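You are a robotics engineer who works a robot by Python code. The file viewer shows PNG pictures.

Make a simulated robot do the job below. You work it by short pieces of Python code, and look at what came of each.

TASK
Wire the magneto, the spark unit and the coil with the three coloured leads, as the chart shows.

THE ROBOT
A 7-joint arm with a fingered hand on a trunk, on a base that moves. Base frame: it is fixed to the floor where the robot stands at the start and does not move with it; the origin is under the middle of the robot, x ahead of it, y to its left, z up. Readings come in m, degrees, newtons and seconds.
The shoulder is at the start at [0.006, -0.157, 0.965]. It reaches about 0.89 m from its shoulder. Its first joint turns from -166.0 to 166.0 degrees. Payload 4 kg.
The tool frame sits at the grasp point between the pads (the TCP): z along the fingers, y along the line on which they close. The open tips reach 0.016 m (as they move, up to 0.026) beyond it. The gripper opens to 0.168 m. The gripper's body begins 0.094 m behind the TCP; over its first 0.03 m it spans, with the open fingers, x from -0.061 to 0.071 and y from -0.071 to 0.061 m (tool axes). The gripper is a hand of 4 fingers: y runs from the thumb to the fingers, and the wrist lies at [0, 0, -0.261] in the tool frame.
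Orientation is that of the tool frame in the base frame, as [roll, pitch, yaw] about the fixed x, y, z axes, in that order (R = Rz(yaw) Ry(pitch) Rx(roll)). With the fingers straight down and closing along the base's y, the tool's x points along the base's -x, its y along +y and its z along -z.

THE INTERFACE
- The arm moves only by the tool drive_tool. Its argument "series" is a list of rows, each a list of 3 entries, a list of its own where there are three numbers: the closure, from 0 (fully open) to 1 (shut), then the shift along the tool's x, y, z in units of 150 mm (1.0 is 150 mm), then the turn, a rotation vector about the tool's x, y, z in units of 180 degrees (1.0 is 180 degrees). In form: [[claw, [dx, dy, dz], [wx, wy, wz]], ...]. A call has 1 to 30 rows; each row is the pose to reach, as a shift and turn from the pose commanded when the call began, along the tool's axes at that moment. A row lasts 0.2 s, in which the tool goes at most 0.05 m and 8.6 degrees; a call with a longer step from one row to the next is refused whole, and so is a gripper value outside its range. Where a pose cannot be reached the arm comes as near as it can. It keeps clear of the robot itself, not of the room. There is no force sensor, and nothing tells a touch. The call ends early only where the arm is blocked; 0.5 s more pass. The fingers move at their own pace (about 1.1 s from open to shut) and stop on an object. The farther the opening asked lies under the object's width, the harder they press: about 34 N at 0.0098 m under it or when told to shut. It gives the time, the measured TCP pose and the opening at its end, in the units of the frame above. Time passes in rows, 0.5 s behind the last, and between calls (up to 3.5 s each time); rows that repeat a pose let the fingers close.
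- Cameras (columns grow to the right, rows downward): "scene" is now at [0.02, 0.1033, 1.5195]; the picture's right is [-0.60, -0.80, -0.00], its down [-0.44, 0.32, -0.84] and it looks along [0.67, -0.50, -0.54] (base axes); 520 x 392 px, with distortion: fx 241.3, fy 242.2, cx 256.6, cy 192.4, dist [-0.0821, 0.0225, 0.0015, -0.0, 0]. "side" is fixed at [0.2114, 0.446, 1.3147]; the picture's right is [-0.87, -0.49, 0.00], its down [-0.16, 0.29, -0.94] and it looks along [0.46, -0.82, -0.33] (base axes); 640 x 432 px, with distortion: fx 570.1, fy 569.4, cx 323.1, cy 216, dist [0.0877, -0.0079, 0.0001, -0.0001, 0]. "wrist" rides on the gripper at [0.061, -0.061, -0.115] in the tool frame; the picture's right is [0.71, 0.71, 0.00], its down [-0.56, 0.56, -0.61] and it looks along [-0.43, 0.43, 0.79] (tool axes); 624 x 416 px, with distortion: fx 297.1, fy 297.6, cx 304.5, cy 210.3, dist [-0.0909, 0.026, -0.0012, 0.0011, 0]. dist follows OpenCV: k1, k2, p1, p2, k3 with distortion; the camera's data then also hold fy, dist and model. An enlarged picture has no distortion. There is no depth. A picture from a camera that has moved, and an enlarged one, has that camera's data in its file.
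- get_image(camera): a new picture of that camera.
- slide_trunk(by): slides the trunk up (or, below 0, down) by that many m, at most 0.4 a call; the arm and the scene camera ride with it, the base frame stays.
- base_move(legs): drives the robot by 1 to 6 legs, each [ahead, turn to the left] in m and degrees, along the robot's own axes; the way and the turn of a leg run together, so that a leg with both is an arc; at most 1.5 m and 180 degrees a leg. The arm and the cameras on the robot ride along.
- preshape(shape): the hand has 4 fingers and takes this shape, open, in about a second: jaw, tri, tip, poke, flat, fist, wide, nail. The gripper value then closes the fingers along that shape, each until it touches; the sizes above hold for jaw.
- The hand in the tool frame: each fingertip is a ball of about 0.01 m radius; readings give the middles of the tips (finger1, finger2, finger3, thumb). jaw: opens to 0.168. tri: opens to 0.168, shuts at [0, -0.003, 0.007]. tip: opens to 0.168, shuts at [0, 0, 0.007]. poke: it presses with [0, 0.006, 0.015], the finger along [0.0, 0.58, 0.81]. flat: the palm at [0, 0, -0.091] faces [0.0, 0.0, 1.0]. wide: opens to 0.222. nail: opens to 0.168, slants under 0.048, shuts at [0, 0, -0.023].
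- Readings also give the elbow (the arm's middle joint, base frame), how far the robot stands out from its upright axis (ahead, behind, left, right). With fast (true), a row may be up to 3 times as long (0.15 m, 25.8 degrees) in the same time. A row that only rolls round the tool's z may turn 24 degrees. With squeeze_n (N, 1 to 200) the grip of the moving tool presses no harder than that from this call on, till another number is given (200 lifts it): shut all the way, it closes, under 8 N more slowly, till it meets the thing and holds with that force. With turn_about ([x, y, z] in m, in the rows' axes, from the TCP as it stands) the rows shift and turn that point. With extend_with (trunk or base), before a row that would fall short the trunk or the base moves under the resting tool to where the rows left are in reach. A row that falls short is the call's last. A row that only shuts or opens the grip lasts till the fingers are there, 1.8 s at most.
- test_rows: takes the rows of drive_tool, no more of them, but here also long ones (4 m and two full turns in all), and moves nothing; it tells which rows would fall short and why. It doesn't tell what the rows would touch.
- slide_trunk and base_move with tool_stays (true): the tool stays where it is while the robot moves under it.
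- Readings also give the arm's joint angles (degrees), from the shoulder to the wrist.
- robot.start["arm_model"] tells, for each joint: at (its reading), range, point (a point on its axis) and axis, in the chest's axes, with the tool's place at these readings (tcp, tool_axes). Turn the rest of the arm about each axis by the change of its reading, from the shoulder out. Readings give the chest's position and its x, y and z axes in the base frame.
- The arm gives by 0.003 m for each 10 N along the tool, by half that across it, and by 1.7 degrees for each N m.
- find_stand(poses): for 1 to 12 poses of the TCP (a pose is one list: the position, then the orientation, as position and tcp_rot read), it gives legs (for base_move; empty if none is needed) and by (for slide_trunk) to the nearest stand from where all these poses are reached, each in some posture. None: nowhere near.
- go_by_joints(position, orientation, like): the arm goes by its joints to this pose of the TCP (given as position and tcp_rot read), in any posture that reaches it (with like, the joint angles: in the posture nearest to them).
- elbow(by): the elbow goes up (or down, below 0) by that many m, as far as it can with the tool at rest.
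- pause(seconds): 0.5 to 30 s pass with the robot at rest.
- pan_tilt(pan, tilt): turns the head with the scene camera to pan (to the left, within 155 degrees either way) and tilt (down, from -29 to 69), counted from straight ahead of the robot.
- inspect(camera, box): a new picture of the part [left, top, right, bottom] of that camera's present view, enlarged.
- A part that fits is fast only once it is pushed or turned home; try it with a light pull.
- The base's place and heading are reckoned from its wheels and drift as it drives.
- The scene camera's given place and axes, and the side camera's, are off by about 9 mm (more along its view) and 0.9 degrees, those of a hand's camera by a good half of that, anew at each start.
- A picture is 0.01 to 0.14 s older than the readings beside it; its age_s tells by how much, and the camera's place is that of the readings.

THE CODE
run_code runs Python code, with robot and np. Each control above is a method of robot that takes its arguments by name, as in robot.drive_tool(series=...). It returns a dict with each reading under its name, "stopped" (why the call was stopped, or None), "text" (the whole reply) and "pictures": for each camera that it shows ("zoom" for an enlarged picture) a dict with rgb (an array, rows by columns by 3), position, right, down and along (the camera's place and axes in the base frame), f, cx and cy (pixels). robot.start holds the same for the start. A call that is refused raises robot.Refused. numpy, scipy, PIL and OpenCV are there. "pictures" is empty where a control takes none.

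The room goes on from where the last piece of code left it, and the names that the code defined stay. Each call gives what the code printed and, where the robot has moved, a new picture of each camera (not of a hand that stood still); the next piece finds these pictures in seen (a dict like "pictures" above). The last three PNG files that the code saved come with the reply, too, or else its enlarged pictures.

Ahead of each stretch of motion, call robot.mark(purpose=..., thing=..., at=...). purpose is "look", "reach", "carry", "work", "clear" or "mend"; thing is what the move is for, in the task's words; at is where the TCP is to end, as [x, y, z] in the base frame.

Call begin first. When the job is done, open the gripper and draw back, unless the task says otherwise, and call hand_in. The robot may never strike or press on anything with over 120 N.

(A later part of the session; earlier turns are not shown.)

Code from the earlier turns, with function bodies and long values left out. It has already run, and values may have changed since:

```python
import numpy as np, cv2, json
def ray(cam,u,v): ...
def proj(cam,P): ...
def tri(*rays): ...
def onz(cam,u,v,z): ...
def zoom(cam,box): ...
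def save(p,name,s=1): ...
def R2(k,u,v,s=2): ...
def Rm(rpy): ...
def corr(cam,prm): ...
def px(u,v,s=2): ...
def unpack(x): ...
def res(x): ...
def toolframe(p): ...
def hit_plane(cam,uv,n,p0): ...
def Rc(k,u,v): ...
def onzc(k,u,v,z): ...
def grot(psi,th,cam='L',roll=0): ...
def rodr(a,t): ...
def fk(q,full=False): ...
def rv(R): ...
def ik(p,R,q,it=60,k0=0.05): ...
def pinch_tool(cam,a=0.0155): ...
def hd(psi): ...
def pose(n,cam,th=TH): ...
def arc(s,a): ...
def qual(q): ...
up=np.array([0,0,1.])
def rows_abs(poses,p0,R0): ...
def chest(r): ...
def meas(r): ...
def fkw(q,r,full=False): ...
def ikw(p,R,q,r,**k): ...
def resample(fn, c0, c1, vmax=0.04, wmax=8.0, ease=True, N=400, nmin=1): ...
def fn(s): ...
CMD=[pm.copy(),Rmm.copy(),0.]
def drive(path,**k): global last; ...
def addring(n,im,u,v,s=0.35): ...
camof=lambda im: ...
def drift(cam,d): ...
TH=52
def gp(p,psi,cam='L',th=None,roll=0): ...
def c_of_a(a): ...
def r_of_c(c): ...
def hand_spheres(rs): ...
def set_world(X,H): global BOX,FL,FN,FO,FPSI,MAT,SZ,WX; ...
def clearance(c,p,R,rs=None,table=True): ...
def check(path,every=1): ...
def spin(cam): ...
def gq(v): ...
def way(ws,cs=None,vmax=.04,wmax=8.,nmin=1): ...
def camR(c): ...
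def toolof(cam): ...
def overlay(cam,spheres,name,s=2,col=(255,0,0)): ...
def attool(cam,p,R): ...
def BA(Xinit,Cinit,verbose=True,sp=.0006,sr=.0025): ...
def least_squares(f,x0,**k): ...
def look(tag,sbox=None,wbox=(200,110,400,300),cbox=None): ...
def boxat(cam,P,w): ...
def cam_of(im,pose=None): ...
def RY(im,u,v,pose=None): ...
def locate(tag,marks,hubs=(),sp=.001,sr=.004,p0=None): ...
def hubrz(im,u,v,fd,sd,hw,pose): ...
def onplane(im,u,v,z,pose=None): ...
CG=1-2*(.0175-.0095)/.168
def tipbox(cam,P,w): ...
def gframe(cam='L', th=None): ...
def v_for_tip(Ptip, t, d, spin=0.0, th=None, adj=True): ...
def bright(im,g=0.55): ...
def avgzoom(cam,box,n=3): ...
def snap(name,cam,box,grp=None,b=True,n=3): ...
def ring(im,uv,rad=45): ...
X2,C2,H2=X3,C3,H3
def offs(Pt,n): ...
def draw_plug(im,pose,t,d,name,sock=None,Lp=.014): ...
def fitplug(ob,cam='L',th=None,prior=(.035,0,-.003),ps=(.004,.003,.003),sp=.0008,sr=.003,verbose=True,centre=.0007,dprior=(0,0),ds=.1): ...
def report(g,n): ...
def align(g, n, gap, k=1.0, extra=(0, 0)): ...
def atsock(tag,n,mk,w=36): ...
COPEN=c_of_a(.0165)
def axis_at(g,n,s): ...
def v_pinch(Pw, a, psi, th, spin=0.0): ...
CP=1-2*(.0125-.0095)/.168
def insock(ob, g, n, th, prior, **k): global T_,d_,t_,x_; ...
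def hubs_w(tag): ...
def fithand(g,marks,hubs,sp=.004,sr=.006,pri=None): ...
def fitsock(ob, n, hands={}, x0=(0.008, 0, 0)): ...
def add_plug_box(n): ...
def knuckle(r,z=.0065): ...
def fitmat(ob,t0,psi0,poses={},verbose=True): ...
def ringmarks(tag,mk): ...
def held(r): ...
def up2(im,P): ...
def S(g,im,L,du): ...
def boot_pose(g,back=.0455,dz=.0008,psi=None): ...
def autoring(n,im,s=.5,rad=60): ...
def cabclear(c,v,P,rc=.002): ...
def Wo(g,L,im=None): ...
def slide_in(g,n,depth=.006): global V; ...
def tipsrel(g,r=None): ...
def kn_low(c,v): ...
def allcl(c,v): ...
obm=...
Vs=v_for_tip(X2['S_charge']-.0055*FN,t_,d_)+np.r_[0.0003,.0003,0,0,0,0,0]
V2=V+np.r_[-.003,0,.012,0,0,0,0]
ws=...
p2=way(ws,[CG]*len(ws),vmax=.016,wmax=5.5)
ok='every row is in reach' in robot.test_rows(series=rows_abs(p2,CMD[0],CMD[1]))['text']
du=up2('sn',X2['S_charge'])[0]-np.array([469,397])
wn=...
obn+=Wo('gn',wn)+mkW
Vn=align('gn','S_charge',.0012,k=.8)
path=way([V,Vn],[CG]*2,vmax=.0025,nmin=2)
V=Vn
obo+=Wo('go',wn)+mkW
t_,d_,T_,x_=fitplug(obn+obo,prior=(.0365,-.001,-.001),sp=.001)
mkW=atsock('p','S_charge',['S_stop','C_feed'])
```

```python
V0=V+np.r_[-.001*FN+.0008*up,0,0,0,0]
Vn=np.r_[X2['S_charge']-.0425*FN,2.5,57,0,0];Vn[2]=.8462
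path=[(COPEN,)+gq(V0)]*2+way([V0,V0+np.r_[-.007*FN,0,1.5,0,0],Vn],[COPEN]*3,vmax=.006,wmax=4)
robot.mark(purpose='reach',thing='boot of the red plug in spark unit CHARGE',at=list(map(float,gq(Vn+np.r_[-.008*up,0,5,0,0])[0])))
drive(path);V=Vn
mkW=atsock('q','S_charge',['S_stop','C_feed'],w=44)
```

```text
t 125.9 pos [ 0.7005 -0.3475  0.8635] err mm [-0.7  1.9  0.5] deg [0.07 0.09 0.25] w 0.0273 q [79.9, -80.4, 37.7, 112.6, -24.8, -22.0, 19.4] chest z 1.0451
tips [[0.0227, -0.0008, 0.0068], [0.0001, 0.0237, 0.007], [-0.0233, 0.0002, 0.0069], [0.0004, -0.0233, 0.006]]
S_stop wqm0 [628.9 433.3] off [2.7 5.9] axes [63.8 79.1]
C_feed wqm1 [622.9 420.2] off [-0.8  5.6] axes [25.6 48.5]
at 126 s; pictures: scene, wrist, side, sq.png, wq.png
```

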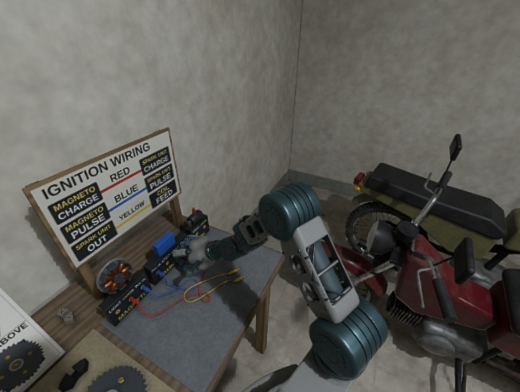

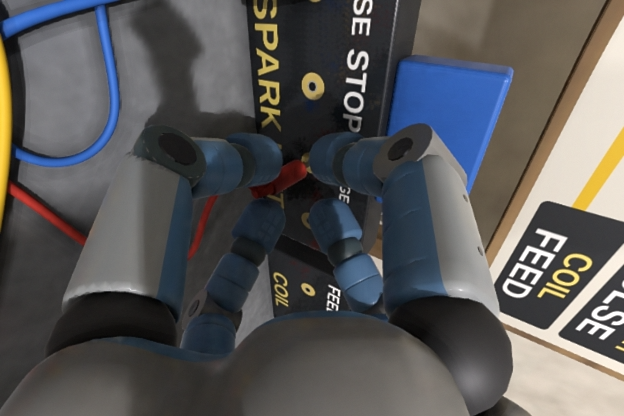

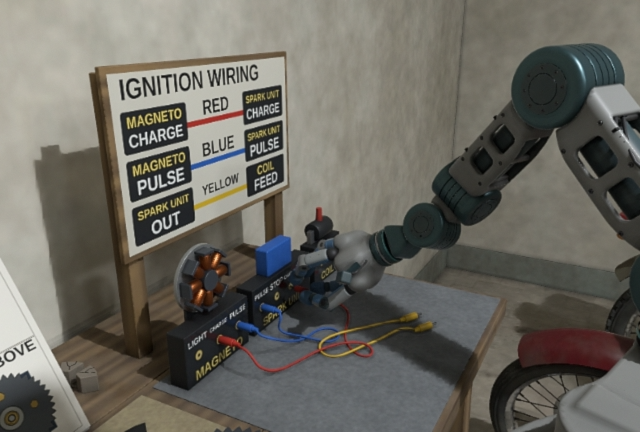

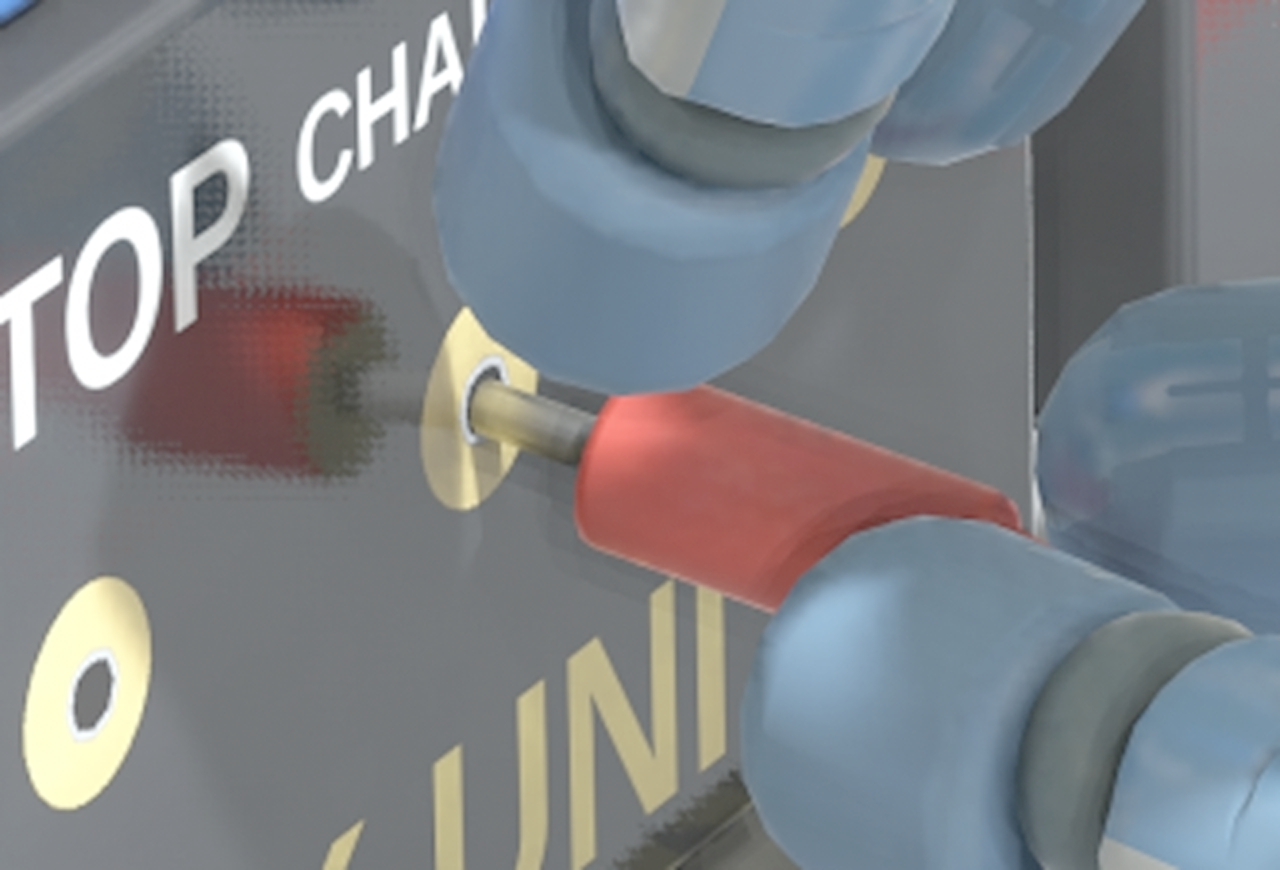

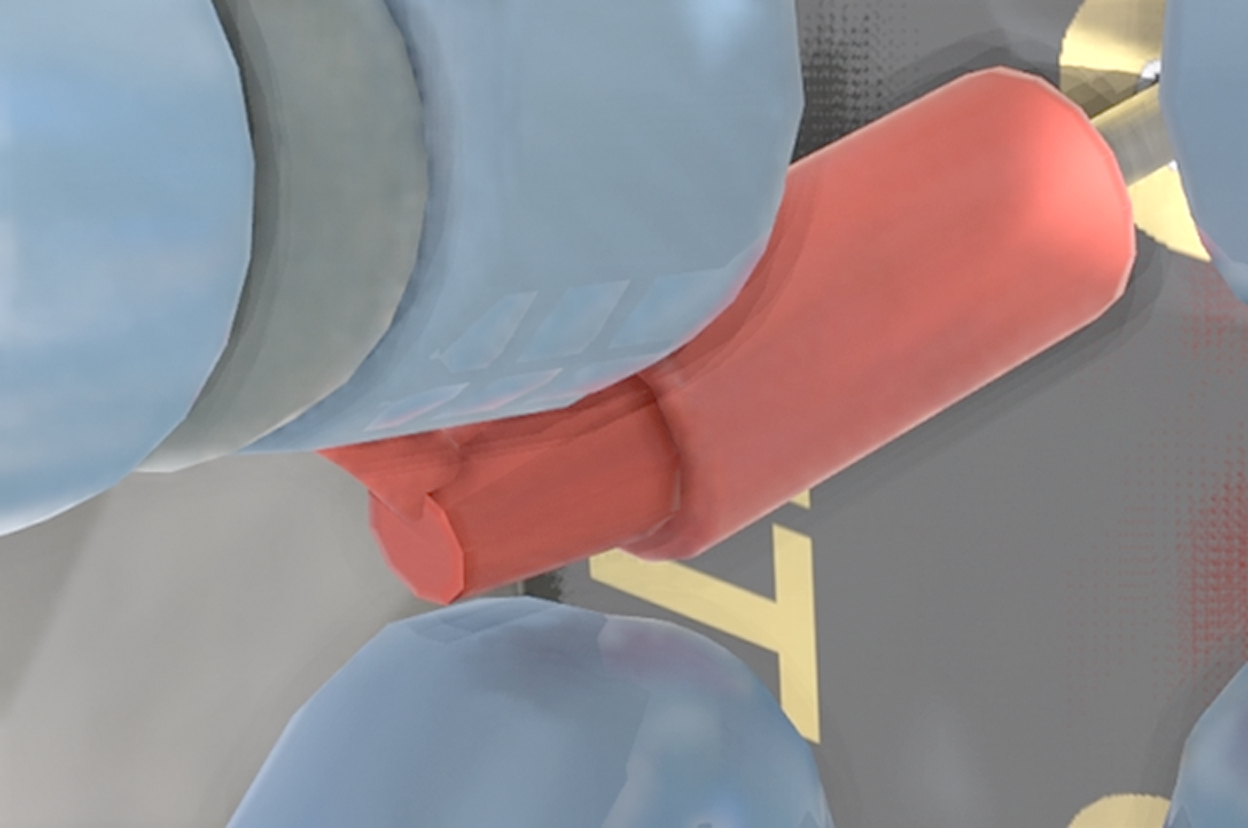

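```python
du5=du*36/44
obq=S('gq','sq',[('pin',510,442,.15),('pin',575,465,.15),('pin',500,381,.15),('pin',598,416,.15),('frim',574,500,.2),('frim',605,402,.2),('edge',592,546,.15),('edge',772,612,.15),('edge',712,386,.15),('edge',1005,494,.15)],du5)
obq+=Wo('gq',[('edge',1095,318,.12),('edge',700,553,.12),('edge',790,165,.12),('edge',980,71,.12),('frim',1050,85,.2),('frim',1133,230,.2),('pin',1090,119,.15),('pin',1128,185,.15),('back',416,545,.4)])+mkW
t_,d_,T_,x_=fitplug(obq,prior=(.045,0,0),ps=(.01,.01,.01),sp=.001,centre=.01,ds=.3)
report('gq','S_charge')
p,R=T_['gq'];eb=offs(R@(t_-.0455*d_)+p,'S_charge');print('boot',eb)
Vn=boot_pose('gq',dz=.0003);print(V,Vn)
assert abs(eb[1])<4 and -9<eb[2]<-3 and -44<eb[0]<-39
path=way([V,Vn],[COPEN]*2,vmax=.005,wmax=4)
drive(path+[(COPEN,)+gq(Vn)]+[(CP,)+gq(Vn)]*6,squeeze_n=15);V=Vn
mkW=atsock('r','S_charge',['S_stop','C_feed'],w=44)
```

```text
tip fwd/left/up mm [45.99 -1.72 -2.34] +- [0.55 0.41 0.44] yaw,pitch [-0.6  2.7] +- [0.9 0.8]
gq dev [ 0.38  0.3  -0.17] [-0.    0.05  0.12]
res [-0.7 -1.2 -0.8 -0.3  0.2  0.6  0.1 -0.4 -0.  -0.1 -0.5 -0.1  0.5 -1.1 -0.3 -0.6 -0.3 -1.3 -0.4  0.2 -0.1  1.2 -0.2  0.4]
tip from S_charge fwd/left/up [ 3.92 -0.25  0.1 ] dir left/up deg [0.9 7.6]
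boot [-41.17  -0.93  -5.94]
boot [ 0.7    -0.3504  0.8419] yaw,pitch 2.0141672516939884 7.631045082877264
[ 0.6986 -0.3495  0.8462  2.5    57.      0.      0.    ] [ 0.6976 -0.3508  0.8384  1.5798 61.631   0.      0.    ]
t 128.7 pos [ 0.6976 -0.3489  0.8564] err mm [-1.2  1.8  1. ] deg [-0.18  0.02  0.19] w 0.0094 q [82.3, -81.6, 41.7, 113.4, -28.3, -30.4, 15.6] chest z 1.0451
tips [[0.0096, 0.0004, 0.004], [0.0006, 0.0112, 0.0042], [-0.015, -0.0003, 0.0068], [-0.001, -0.0128, 0.0062]]
S_stop wrm0 [639.8 407.3] off [ 8.7 -7.7] axes [68.5 82.1]
C_feed wrm1 [623.6 393.1] off [ 0.6 -7.8] axes [27.1 48.5]
at 129 s; pictures: scene, wrist, side, sr.png, wr.png
```

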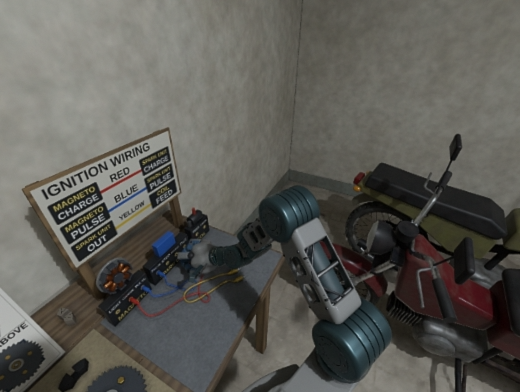

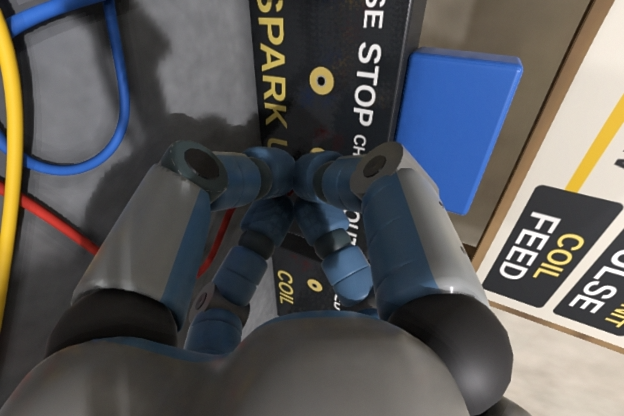

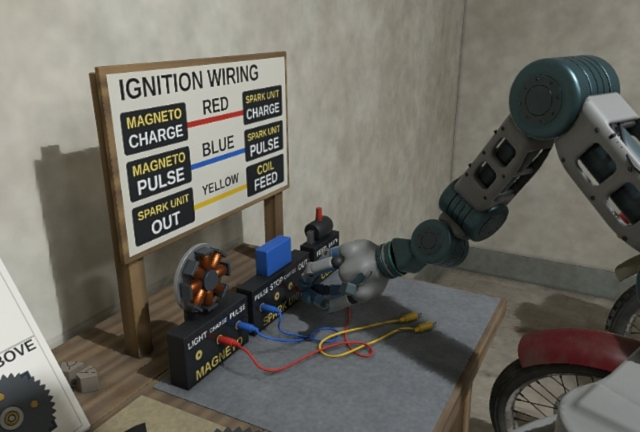

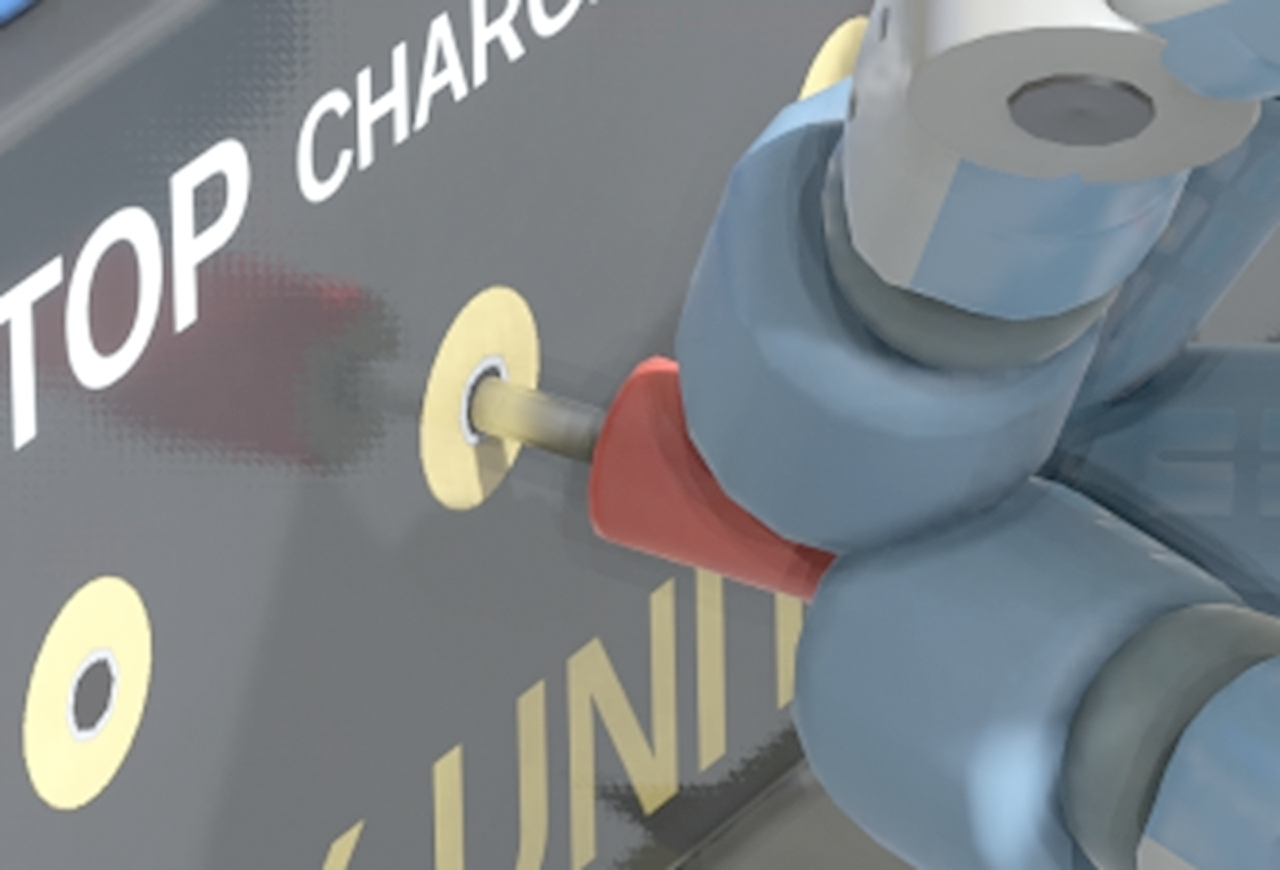

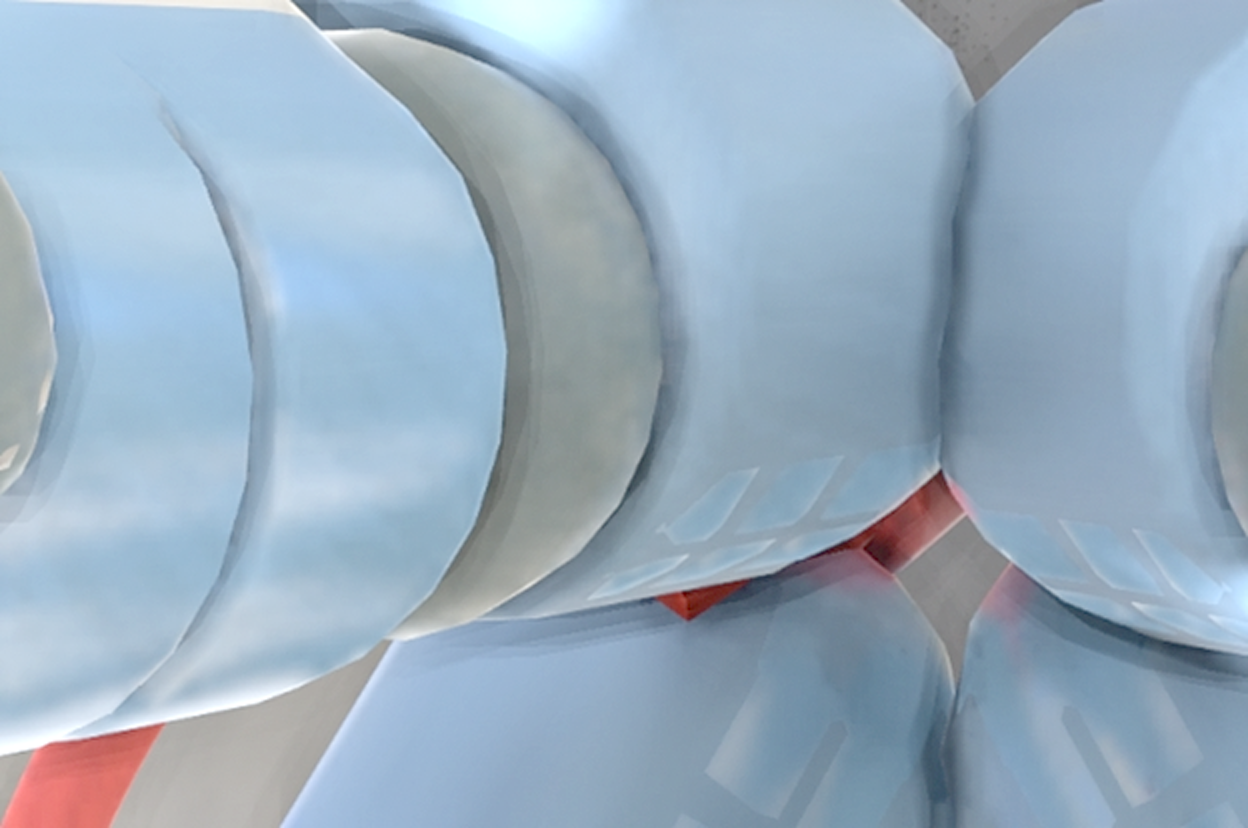

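```python
obr=S('gr','sr',[('pin',500,437,.15),('pin',590,463,.15),('pin',497,378,.15),('pin',605,408,.15),('frim',588,495,.2),('frim',622,385,.2),('edge',605,540,.15),('edge',808,601,.15),('edge',672,359,.2)],du5)
obr+=Wo('gr',[('edge',965,516,.15),('edge',897,573,.15),('back',655,570,.8)])+mkW+[('gr','','thru',0,0,.3,'S_charge')]
t_,d_,T_,x_=fitplug(obr,th=61.6,prior=(.047,0,.006),ps=(.003,.003,.005),sp=.0015,centre=.01,ds=.3)
report('gr','S_charge');p,R=T_['gr'];print('boot',offs(R@(t_-.0455*d_)+p,'S_charge'));tipsrel('gr')
```

```text
tip fwd/left/up mm [47.65  1.45  9.31] +- [0.71 0.4  0.32] yaw,pitch [1.2 4.4] +- [1.6 1.2]
gr dev [-1.12 -0.48 -0.03] [-0.18  0.01  0.05]
res [-0.  -0.5 -0.7  0.4  0.2 -0.1  0.4 -0.   0.   0.1 -0.2 -0.1 -0.1  0.   0.5 -0.  -0.4 -0.3 -0.2]
tip from S_charge fwd/left/up [2.96 0.13 0.12] dir left/up deg [1.7 4.4]
boot [-42.39  -1.18  -3.35]
f1 [-38.4   5.9  14.9] from axis 16.0
f2 [-37.8  -8.1  16. ] from axis 17.9
f3 [-46.1 -10.9  -1.6] from axis 11.0
th [-45.6   7.8  -0.4] from axis 7.8
at 129 s; pictures: none, as the robot has not moved
```

```python
Va=V+np.r_[.0015*FN+.0012*FL+.003*up,0,0,0,0];Vn=Va+np.r_[.0075*FN+.0002*FL+.0003*up,0,0,0,0]
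path=way([V,Va,Vn],[CP]*3,vmax=.002);print(len(path),clearance(*path[-1]))
robot.mark(purpose='work',thing='red plug in spark unit CHARGE: push home',at=list(map(float,gq(Vn+np.r_[.003*FN,0,0,0,0])[0])))
drive(path);V=Vn
mkW=atsock('s','S_charge',['S_stop','C_feed'],w=44)
```

```text
7 ((np.float64(13.5), 'spark', 'tip1'), (np.float64(30.7), 'kn2'))
t 130.2 pos [ 0.7023 -0.3483  0.8585] err mm [-5.5  0.9 -0.2] deg [-0.06  0.31  0.04] w 0.0106 q [81.1, -81.2, 41.3, 112.9, -27.2, -29.7, 17.0] chest z 1.0444
tips [[0.009, -0.0005, 0.0041], [0.0002, 0.0101, 0.0033], [-0.0142, -0.0006, 0.0065], [-0.0008, -0.0115, 0.0062]]
S_stop wsm0 [700.5 366.3] off [ 37.9 -27.8] axes [68.5 83.8]
none C_feed wsm1
at 130 s; pictures: scene, wrist, side, ss.png, ws.png
```

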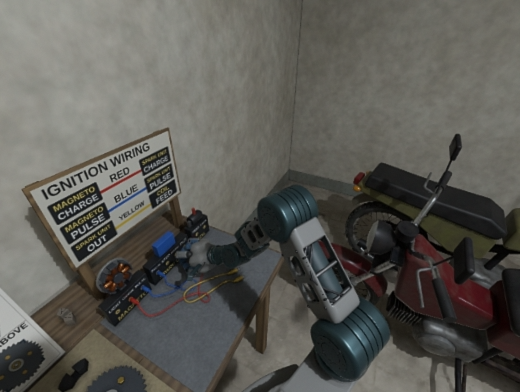

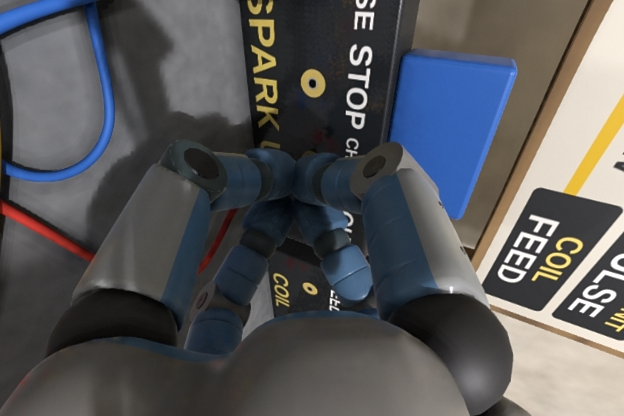

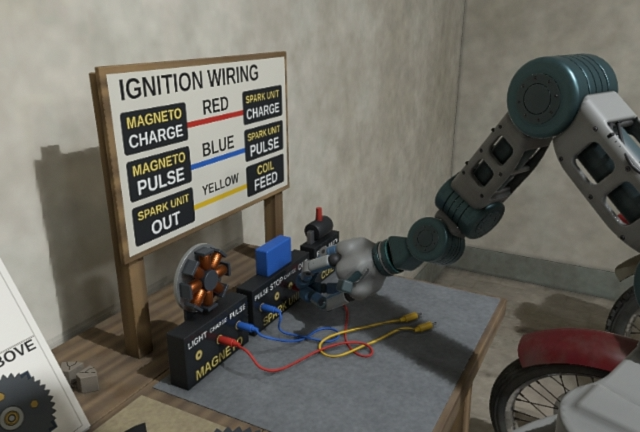

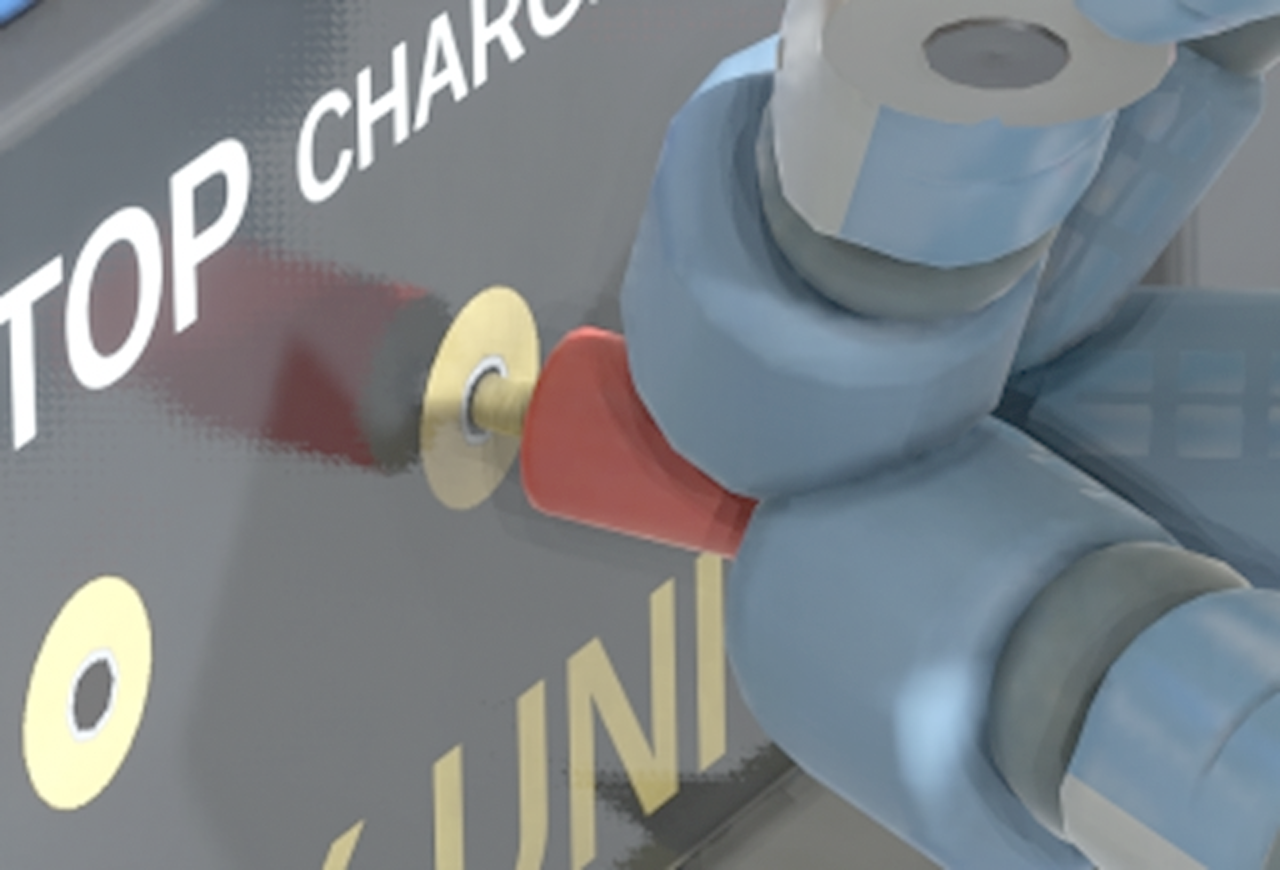

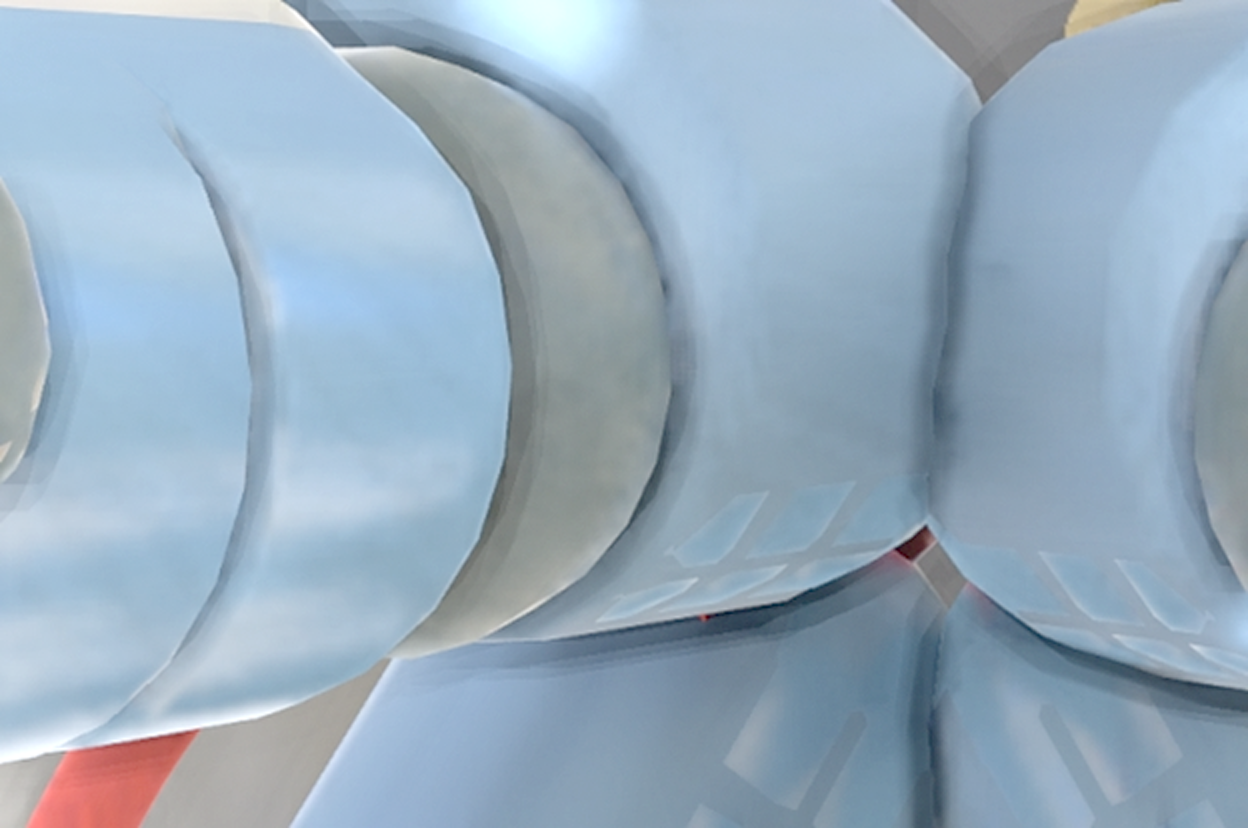

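```python
Vn=V+np.r_[.0095*FN+.0002*FL+.0002*up,0,0,0,0]
drive(way([V,Vn],[CP]*2,vmax=.002));V=Vn
snap('st','side',boxat('side',X2['S_charge']-.012*FN,44))
```

```text
t 131.5 pos [ 0.7087 -0.3486  0.858 ] err mm [-8.6  0.2 -0.9] deg [-0.11  0.68 -0.01] w 0.0109 q [79.9, -80.6, 41.4, 112.1, -26.2, -29.1, 18.2] chest z 1.0446
tips [[0.009, -0.0005, 0.0041], [0.0002, 0.0101, 0.0033], [-0.0142, -0.0006, 0.0065], [0.0004, -0.0122, 0.0054]]
at 132 s; pictures: scene, wrist, side, st.png
```

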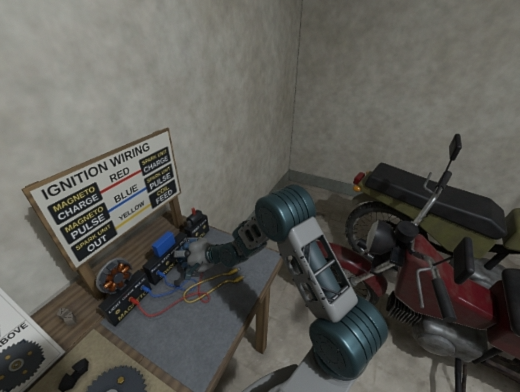

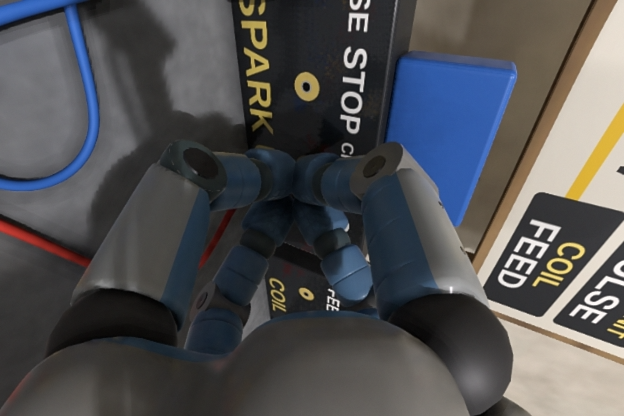

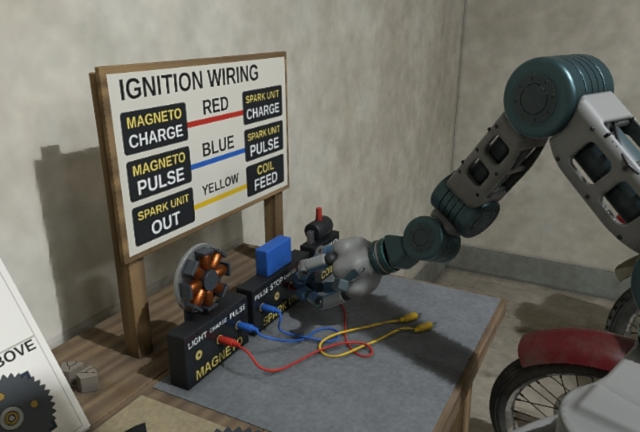

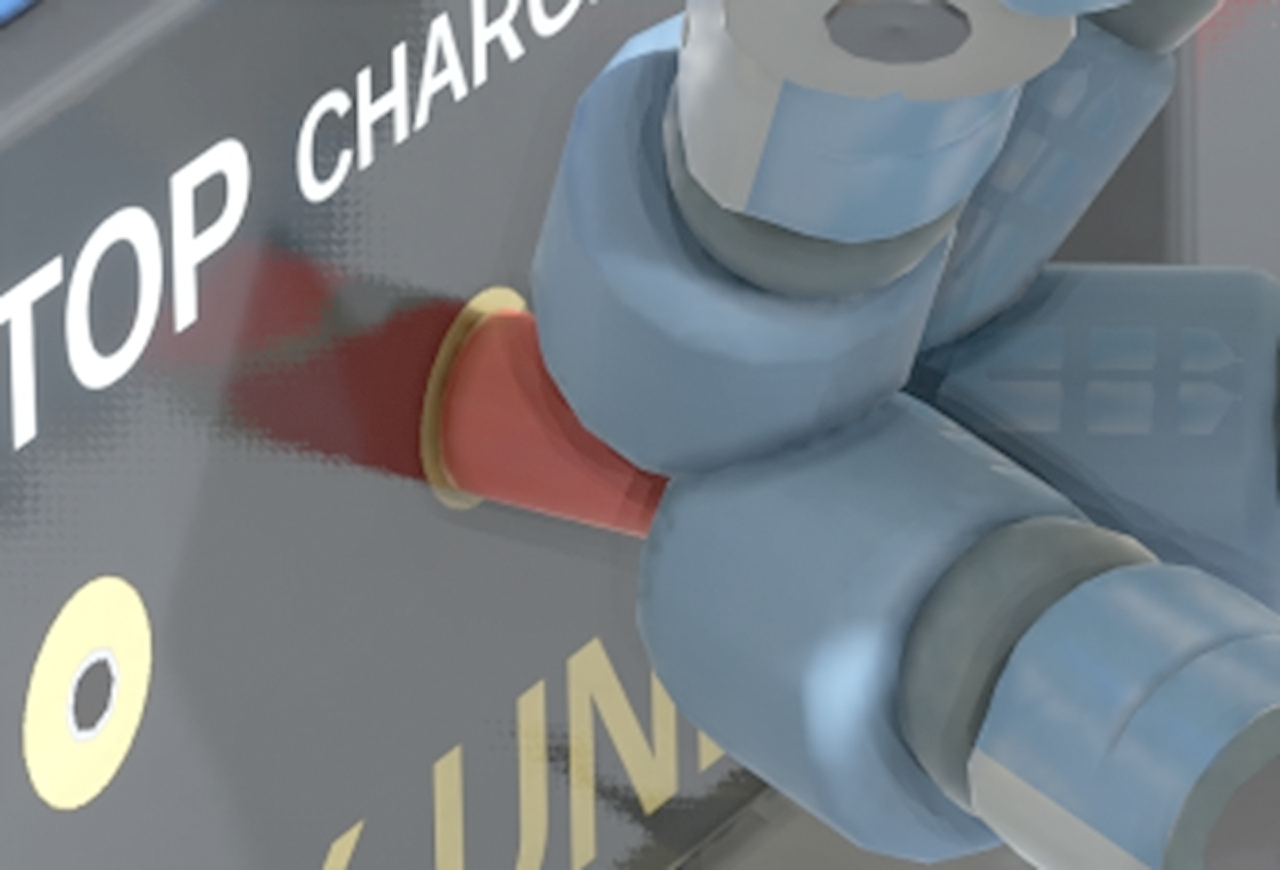

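```python
Vn=V+np.r_[.0015*FN,0,0,0,0]
drive(way([V,Vn],[CP]*2,vmax=.0016));V=Vn
snap('su','side',boxat('side',X2['S_charge']-.012*FN,44))
Vn=V+np.r_[-.0103*FN-.0004*FL-.0006*up,0,0,0,0]
robot.mark(purpose='work',thing='red plug in spark unit CHARGE: light pull',at=list(map(float,gq(Vn)[0])))
drive(way([V,Vn],[CP]*2,vmax=.003));V=Vn
snap('sv','side',boxat('side',X2['S_charge']-.012*FN,44))
add_plug_box('S_charge')
snap('sv2','side',boxat('side',np.array([.59,-.30,.81]),190),b=False)
snap('cv2','scene',boxat('scene',np.array([.59,-.30,.81]),120),b=False)
```

```text
t 131.8 pos [ 0.7089 -0.3487  0.8581] err mm [-9.9  0.  -0.8] deg [0.05 0.78 0.21] w 0.011 q [79.8, -80.5, 41.4, 112.1, -26.1, -28.9, 18.3] chest z 1.0446
tips [[0.009, -0.0005, 0.0041], [0.0002, 0.0101, 0.0033], [-0.0142, -0.0006, 0.0065], [0.0004, -0.0122, 0.0054]]
t 132.9 pos [ 0.7064 -0.3481  0.8581] err mm [-2.1  1.2 -0.2] deg [0.19 0.12 0.18] w 0.011 q [80.4, -80.6, 41.5, 112.5, -27.1, -29.8, 17.4] chest z 1.0437
tips [[0.009, -0.0005, 0.0041], [0.0002, 0.0101, 0.0033], [-0.0142, -0.0006, 0.0065], [0.0004, -0.0122, 0.0054]]
at 133 s; pictures: scene, wrist, side, sv.png, sv2.png, cv2.png
```

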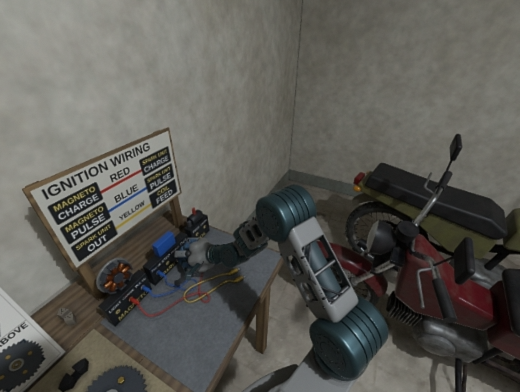

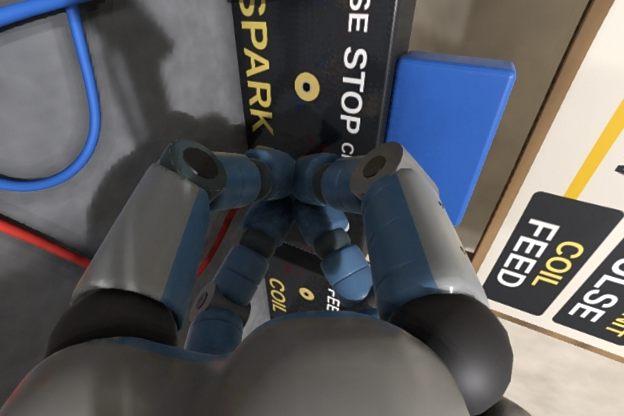

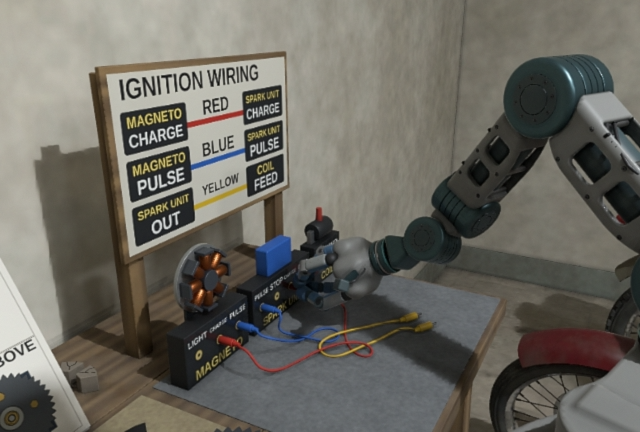

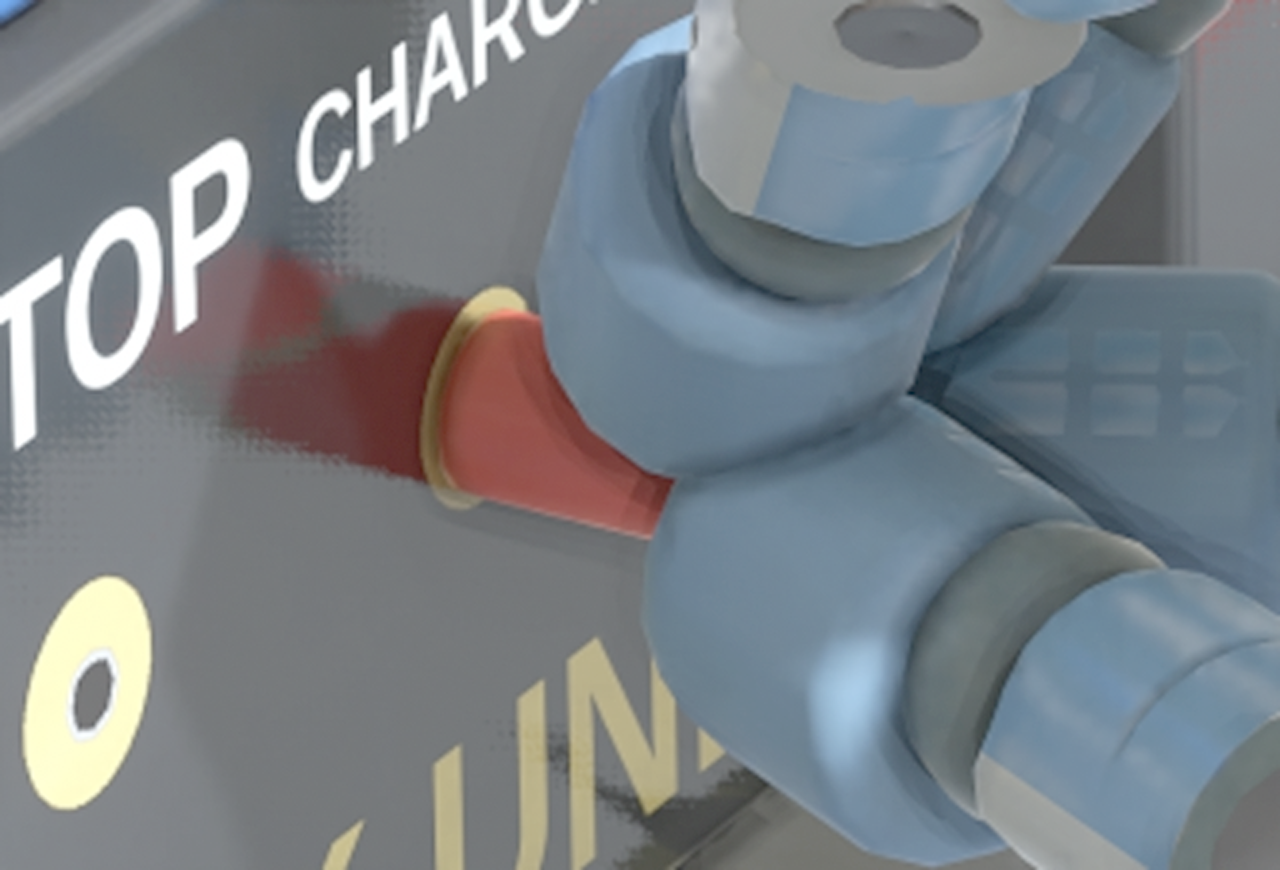

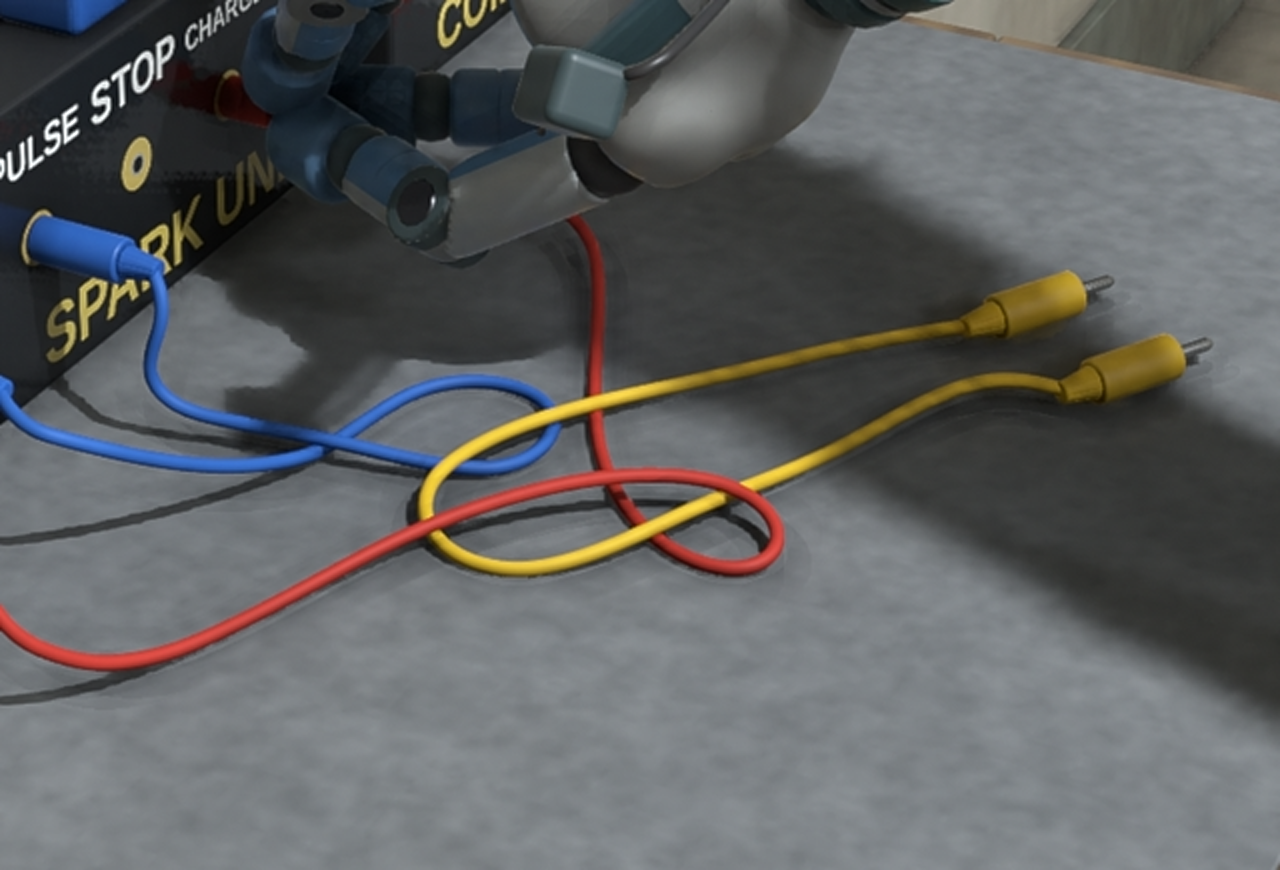

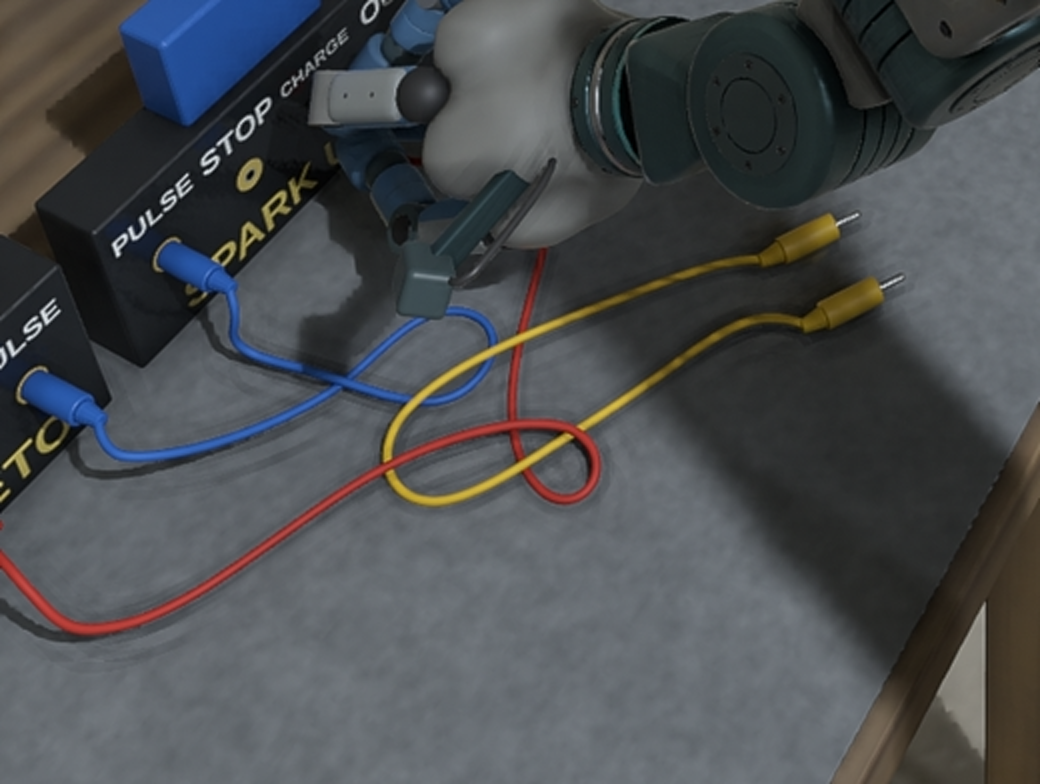

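```python
Pm=(X2['y1tip']+X2['y2back'])/2
snap('sy0','side',boxat('side',Pm,52))
snap('cy0','scene',boxat('scene',Pm,32))
for n in ('y1tip','y1back','y2tip','y2back'): print(n,up2('sy0',X2[n]),up2('cy0',X2[n]))
```

```text
y1tip [[732.3697 234.3079]] [[622.2297 194.1877]]
y1back [[190.4837 405.6612]] [[266.3114 365.4373]]
y2tip [[1095.852   463.1244]] [[779.965  413.6221]]
y2back [[545.4833 647.4166]] [[416.039  598.3819]]
at 133 s; pictures: sy0.png, cy0.png
```

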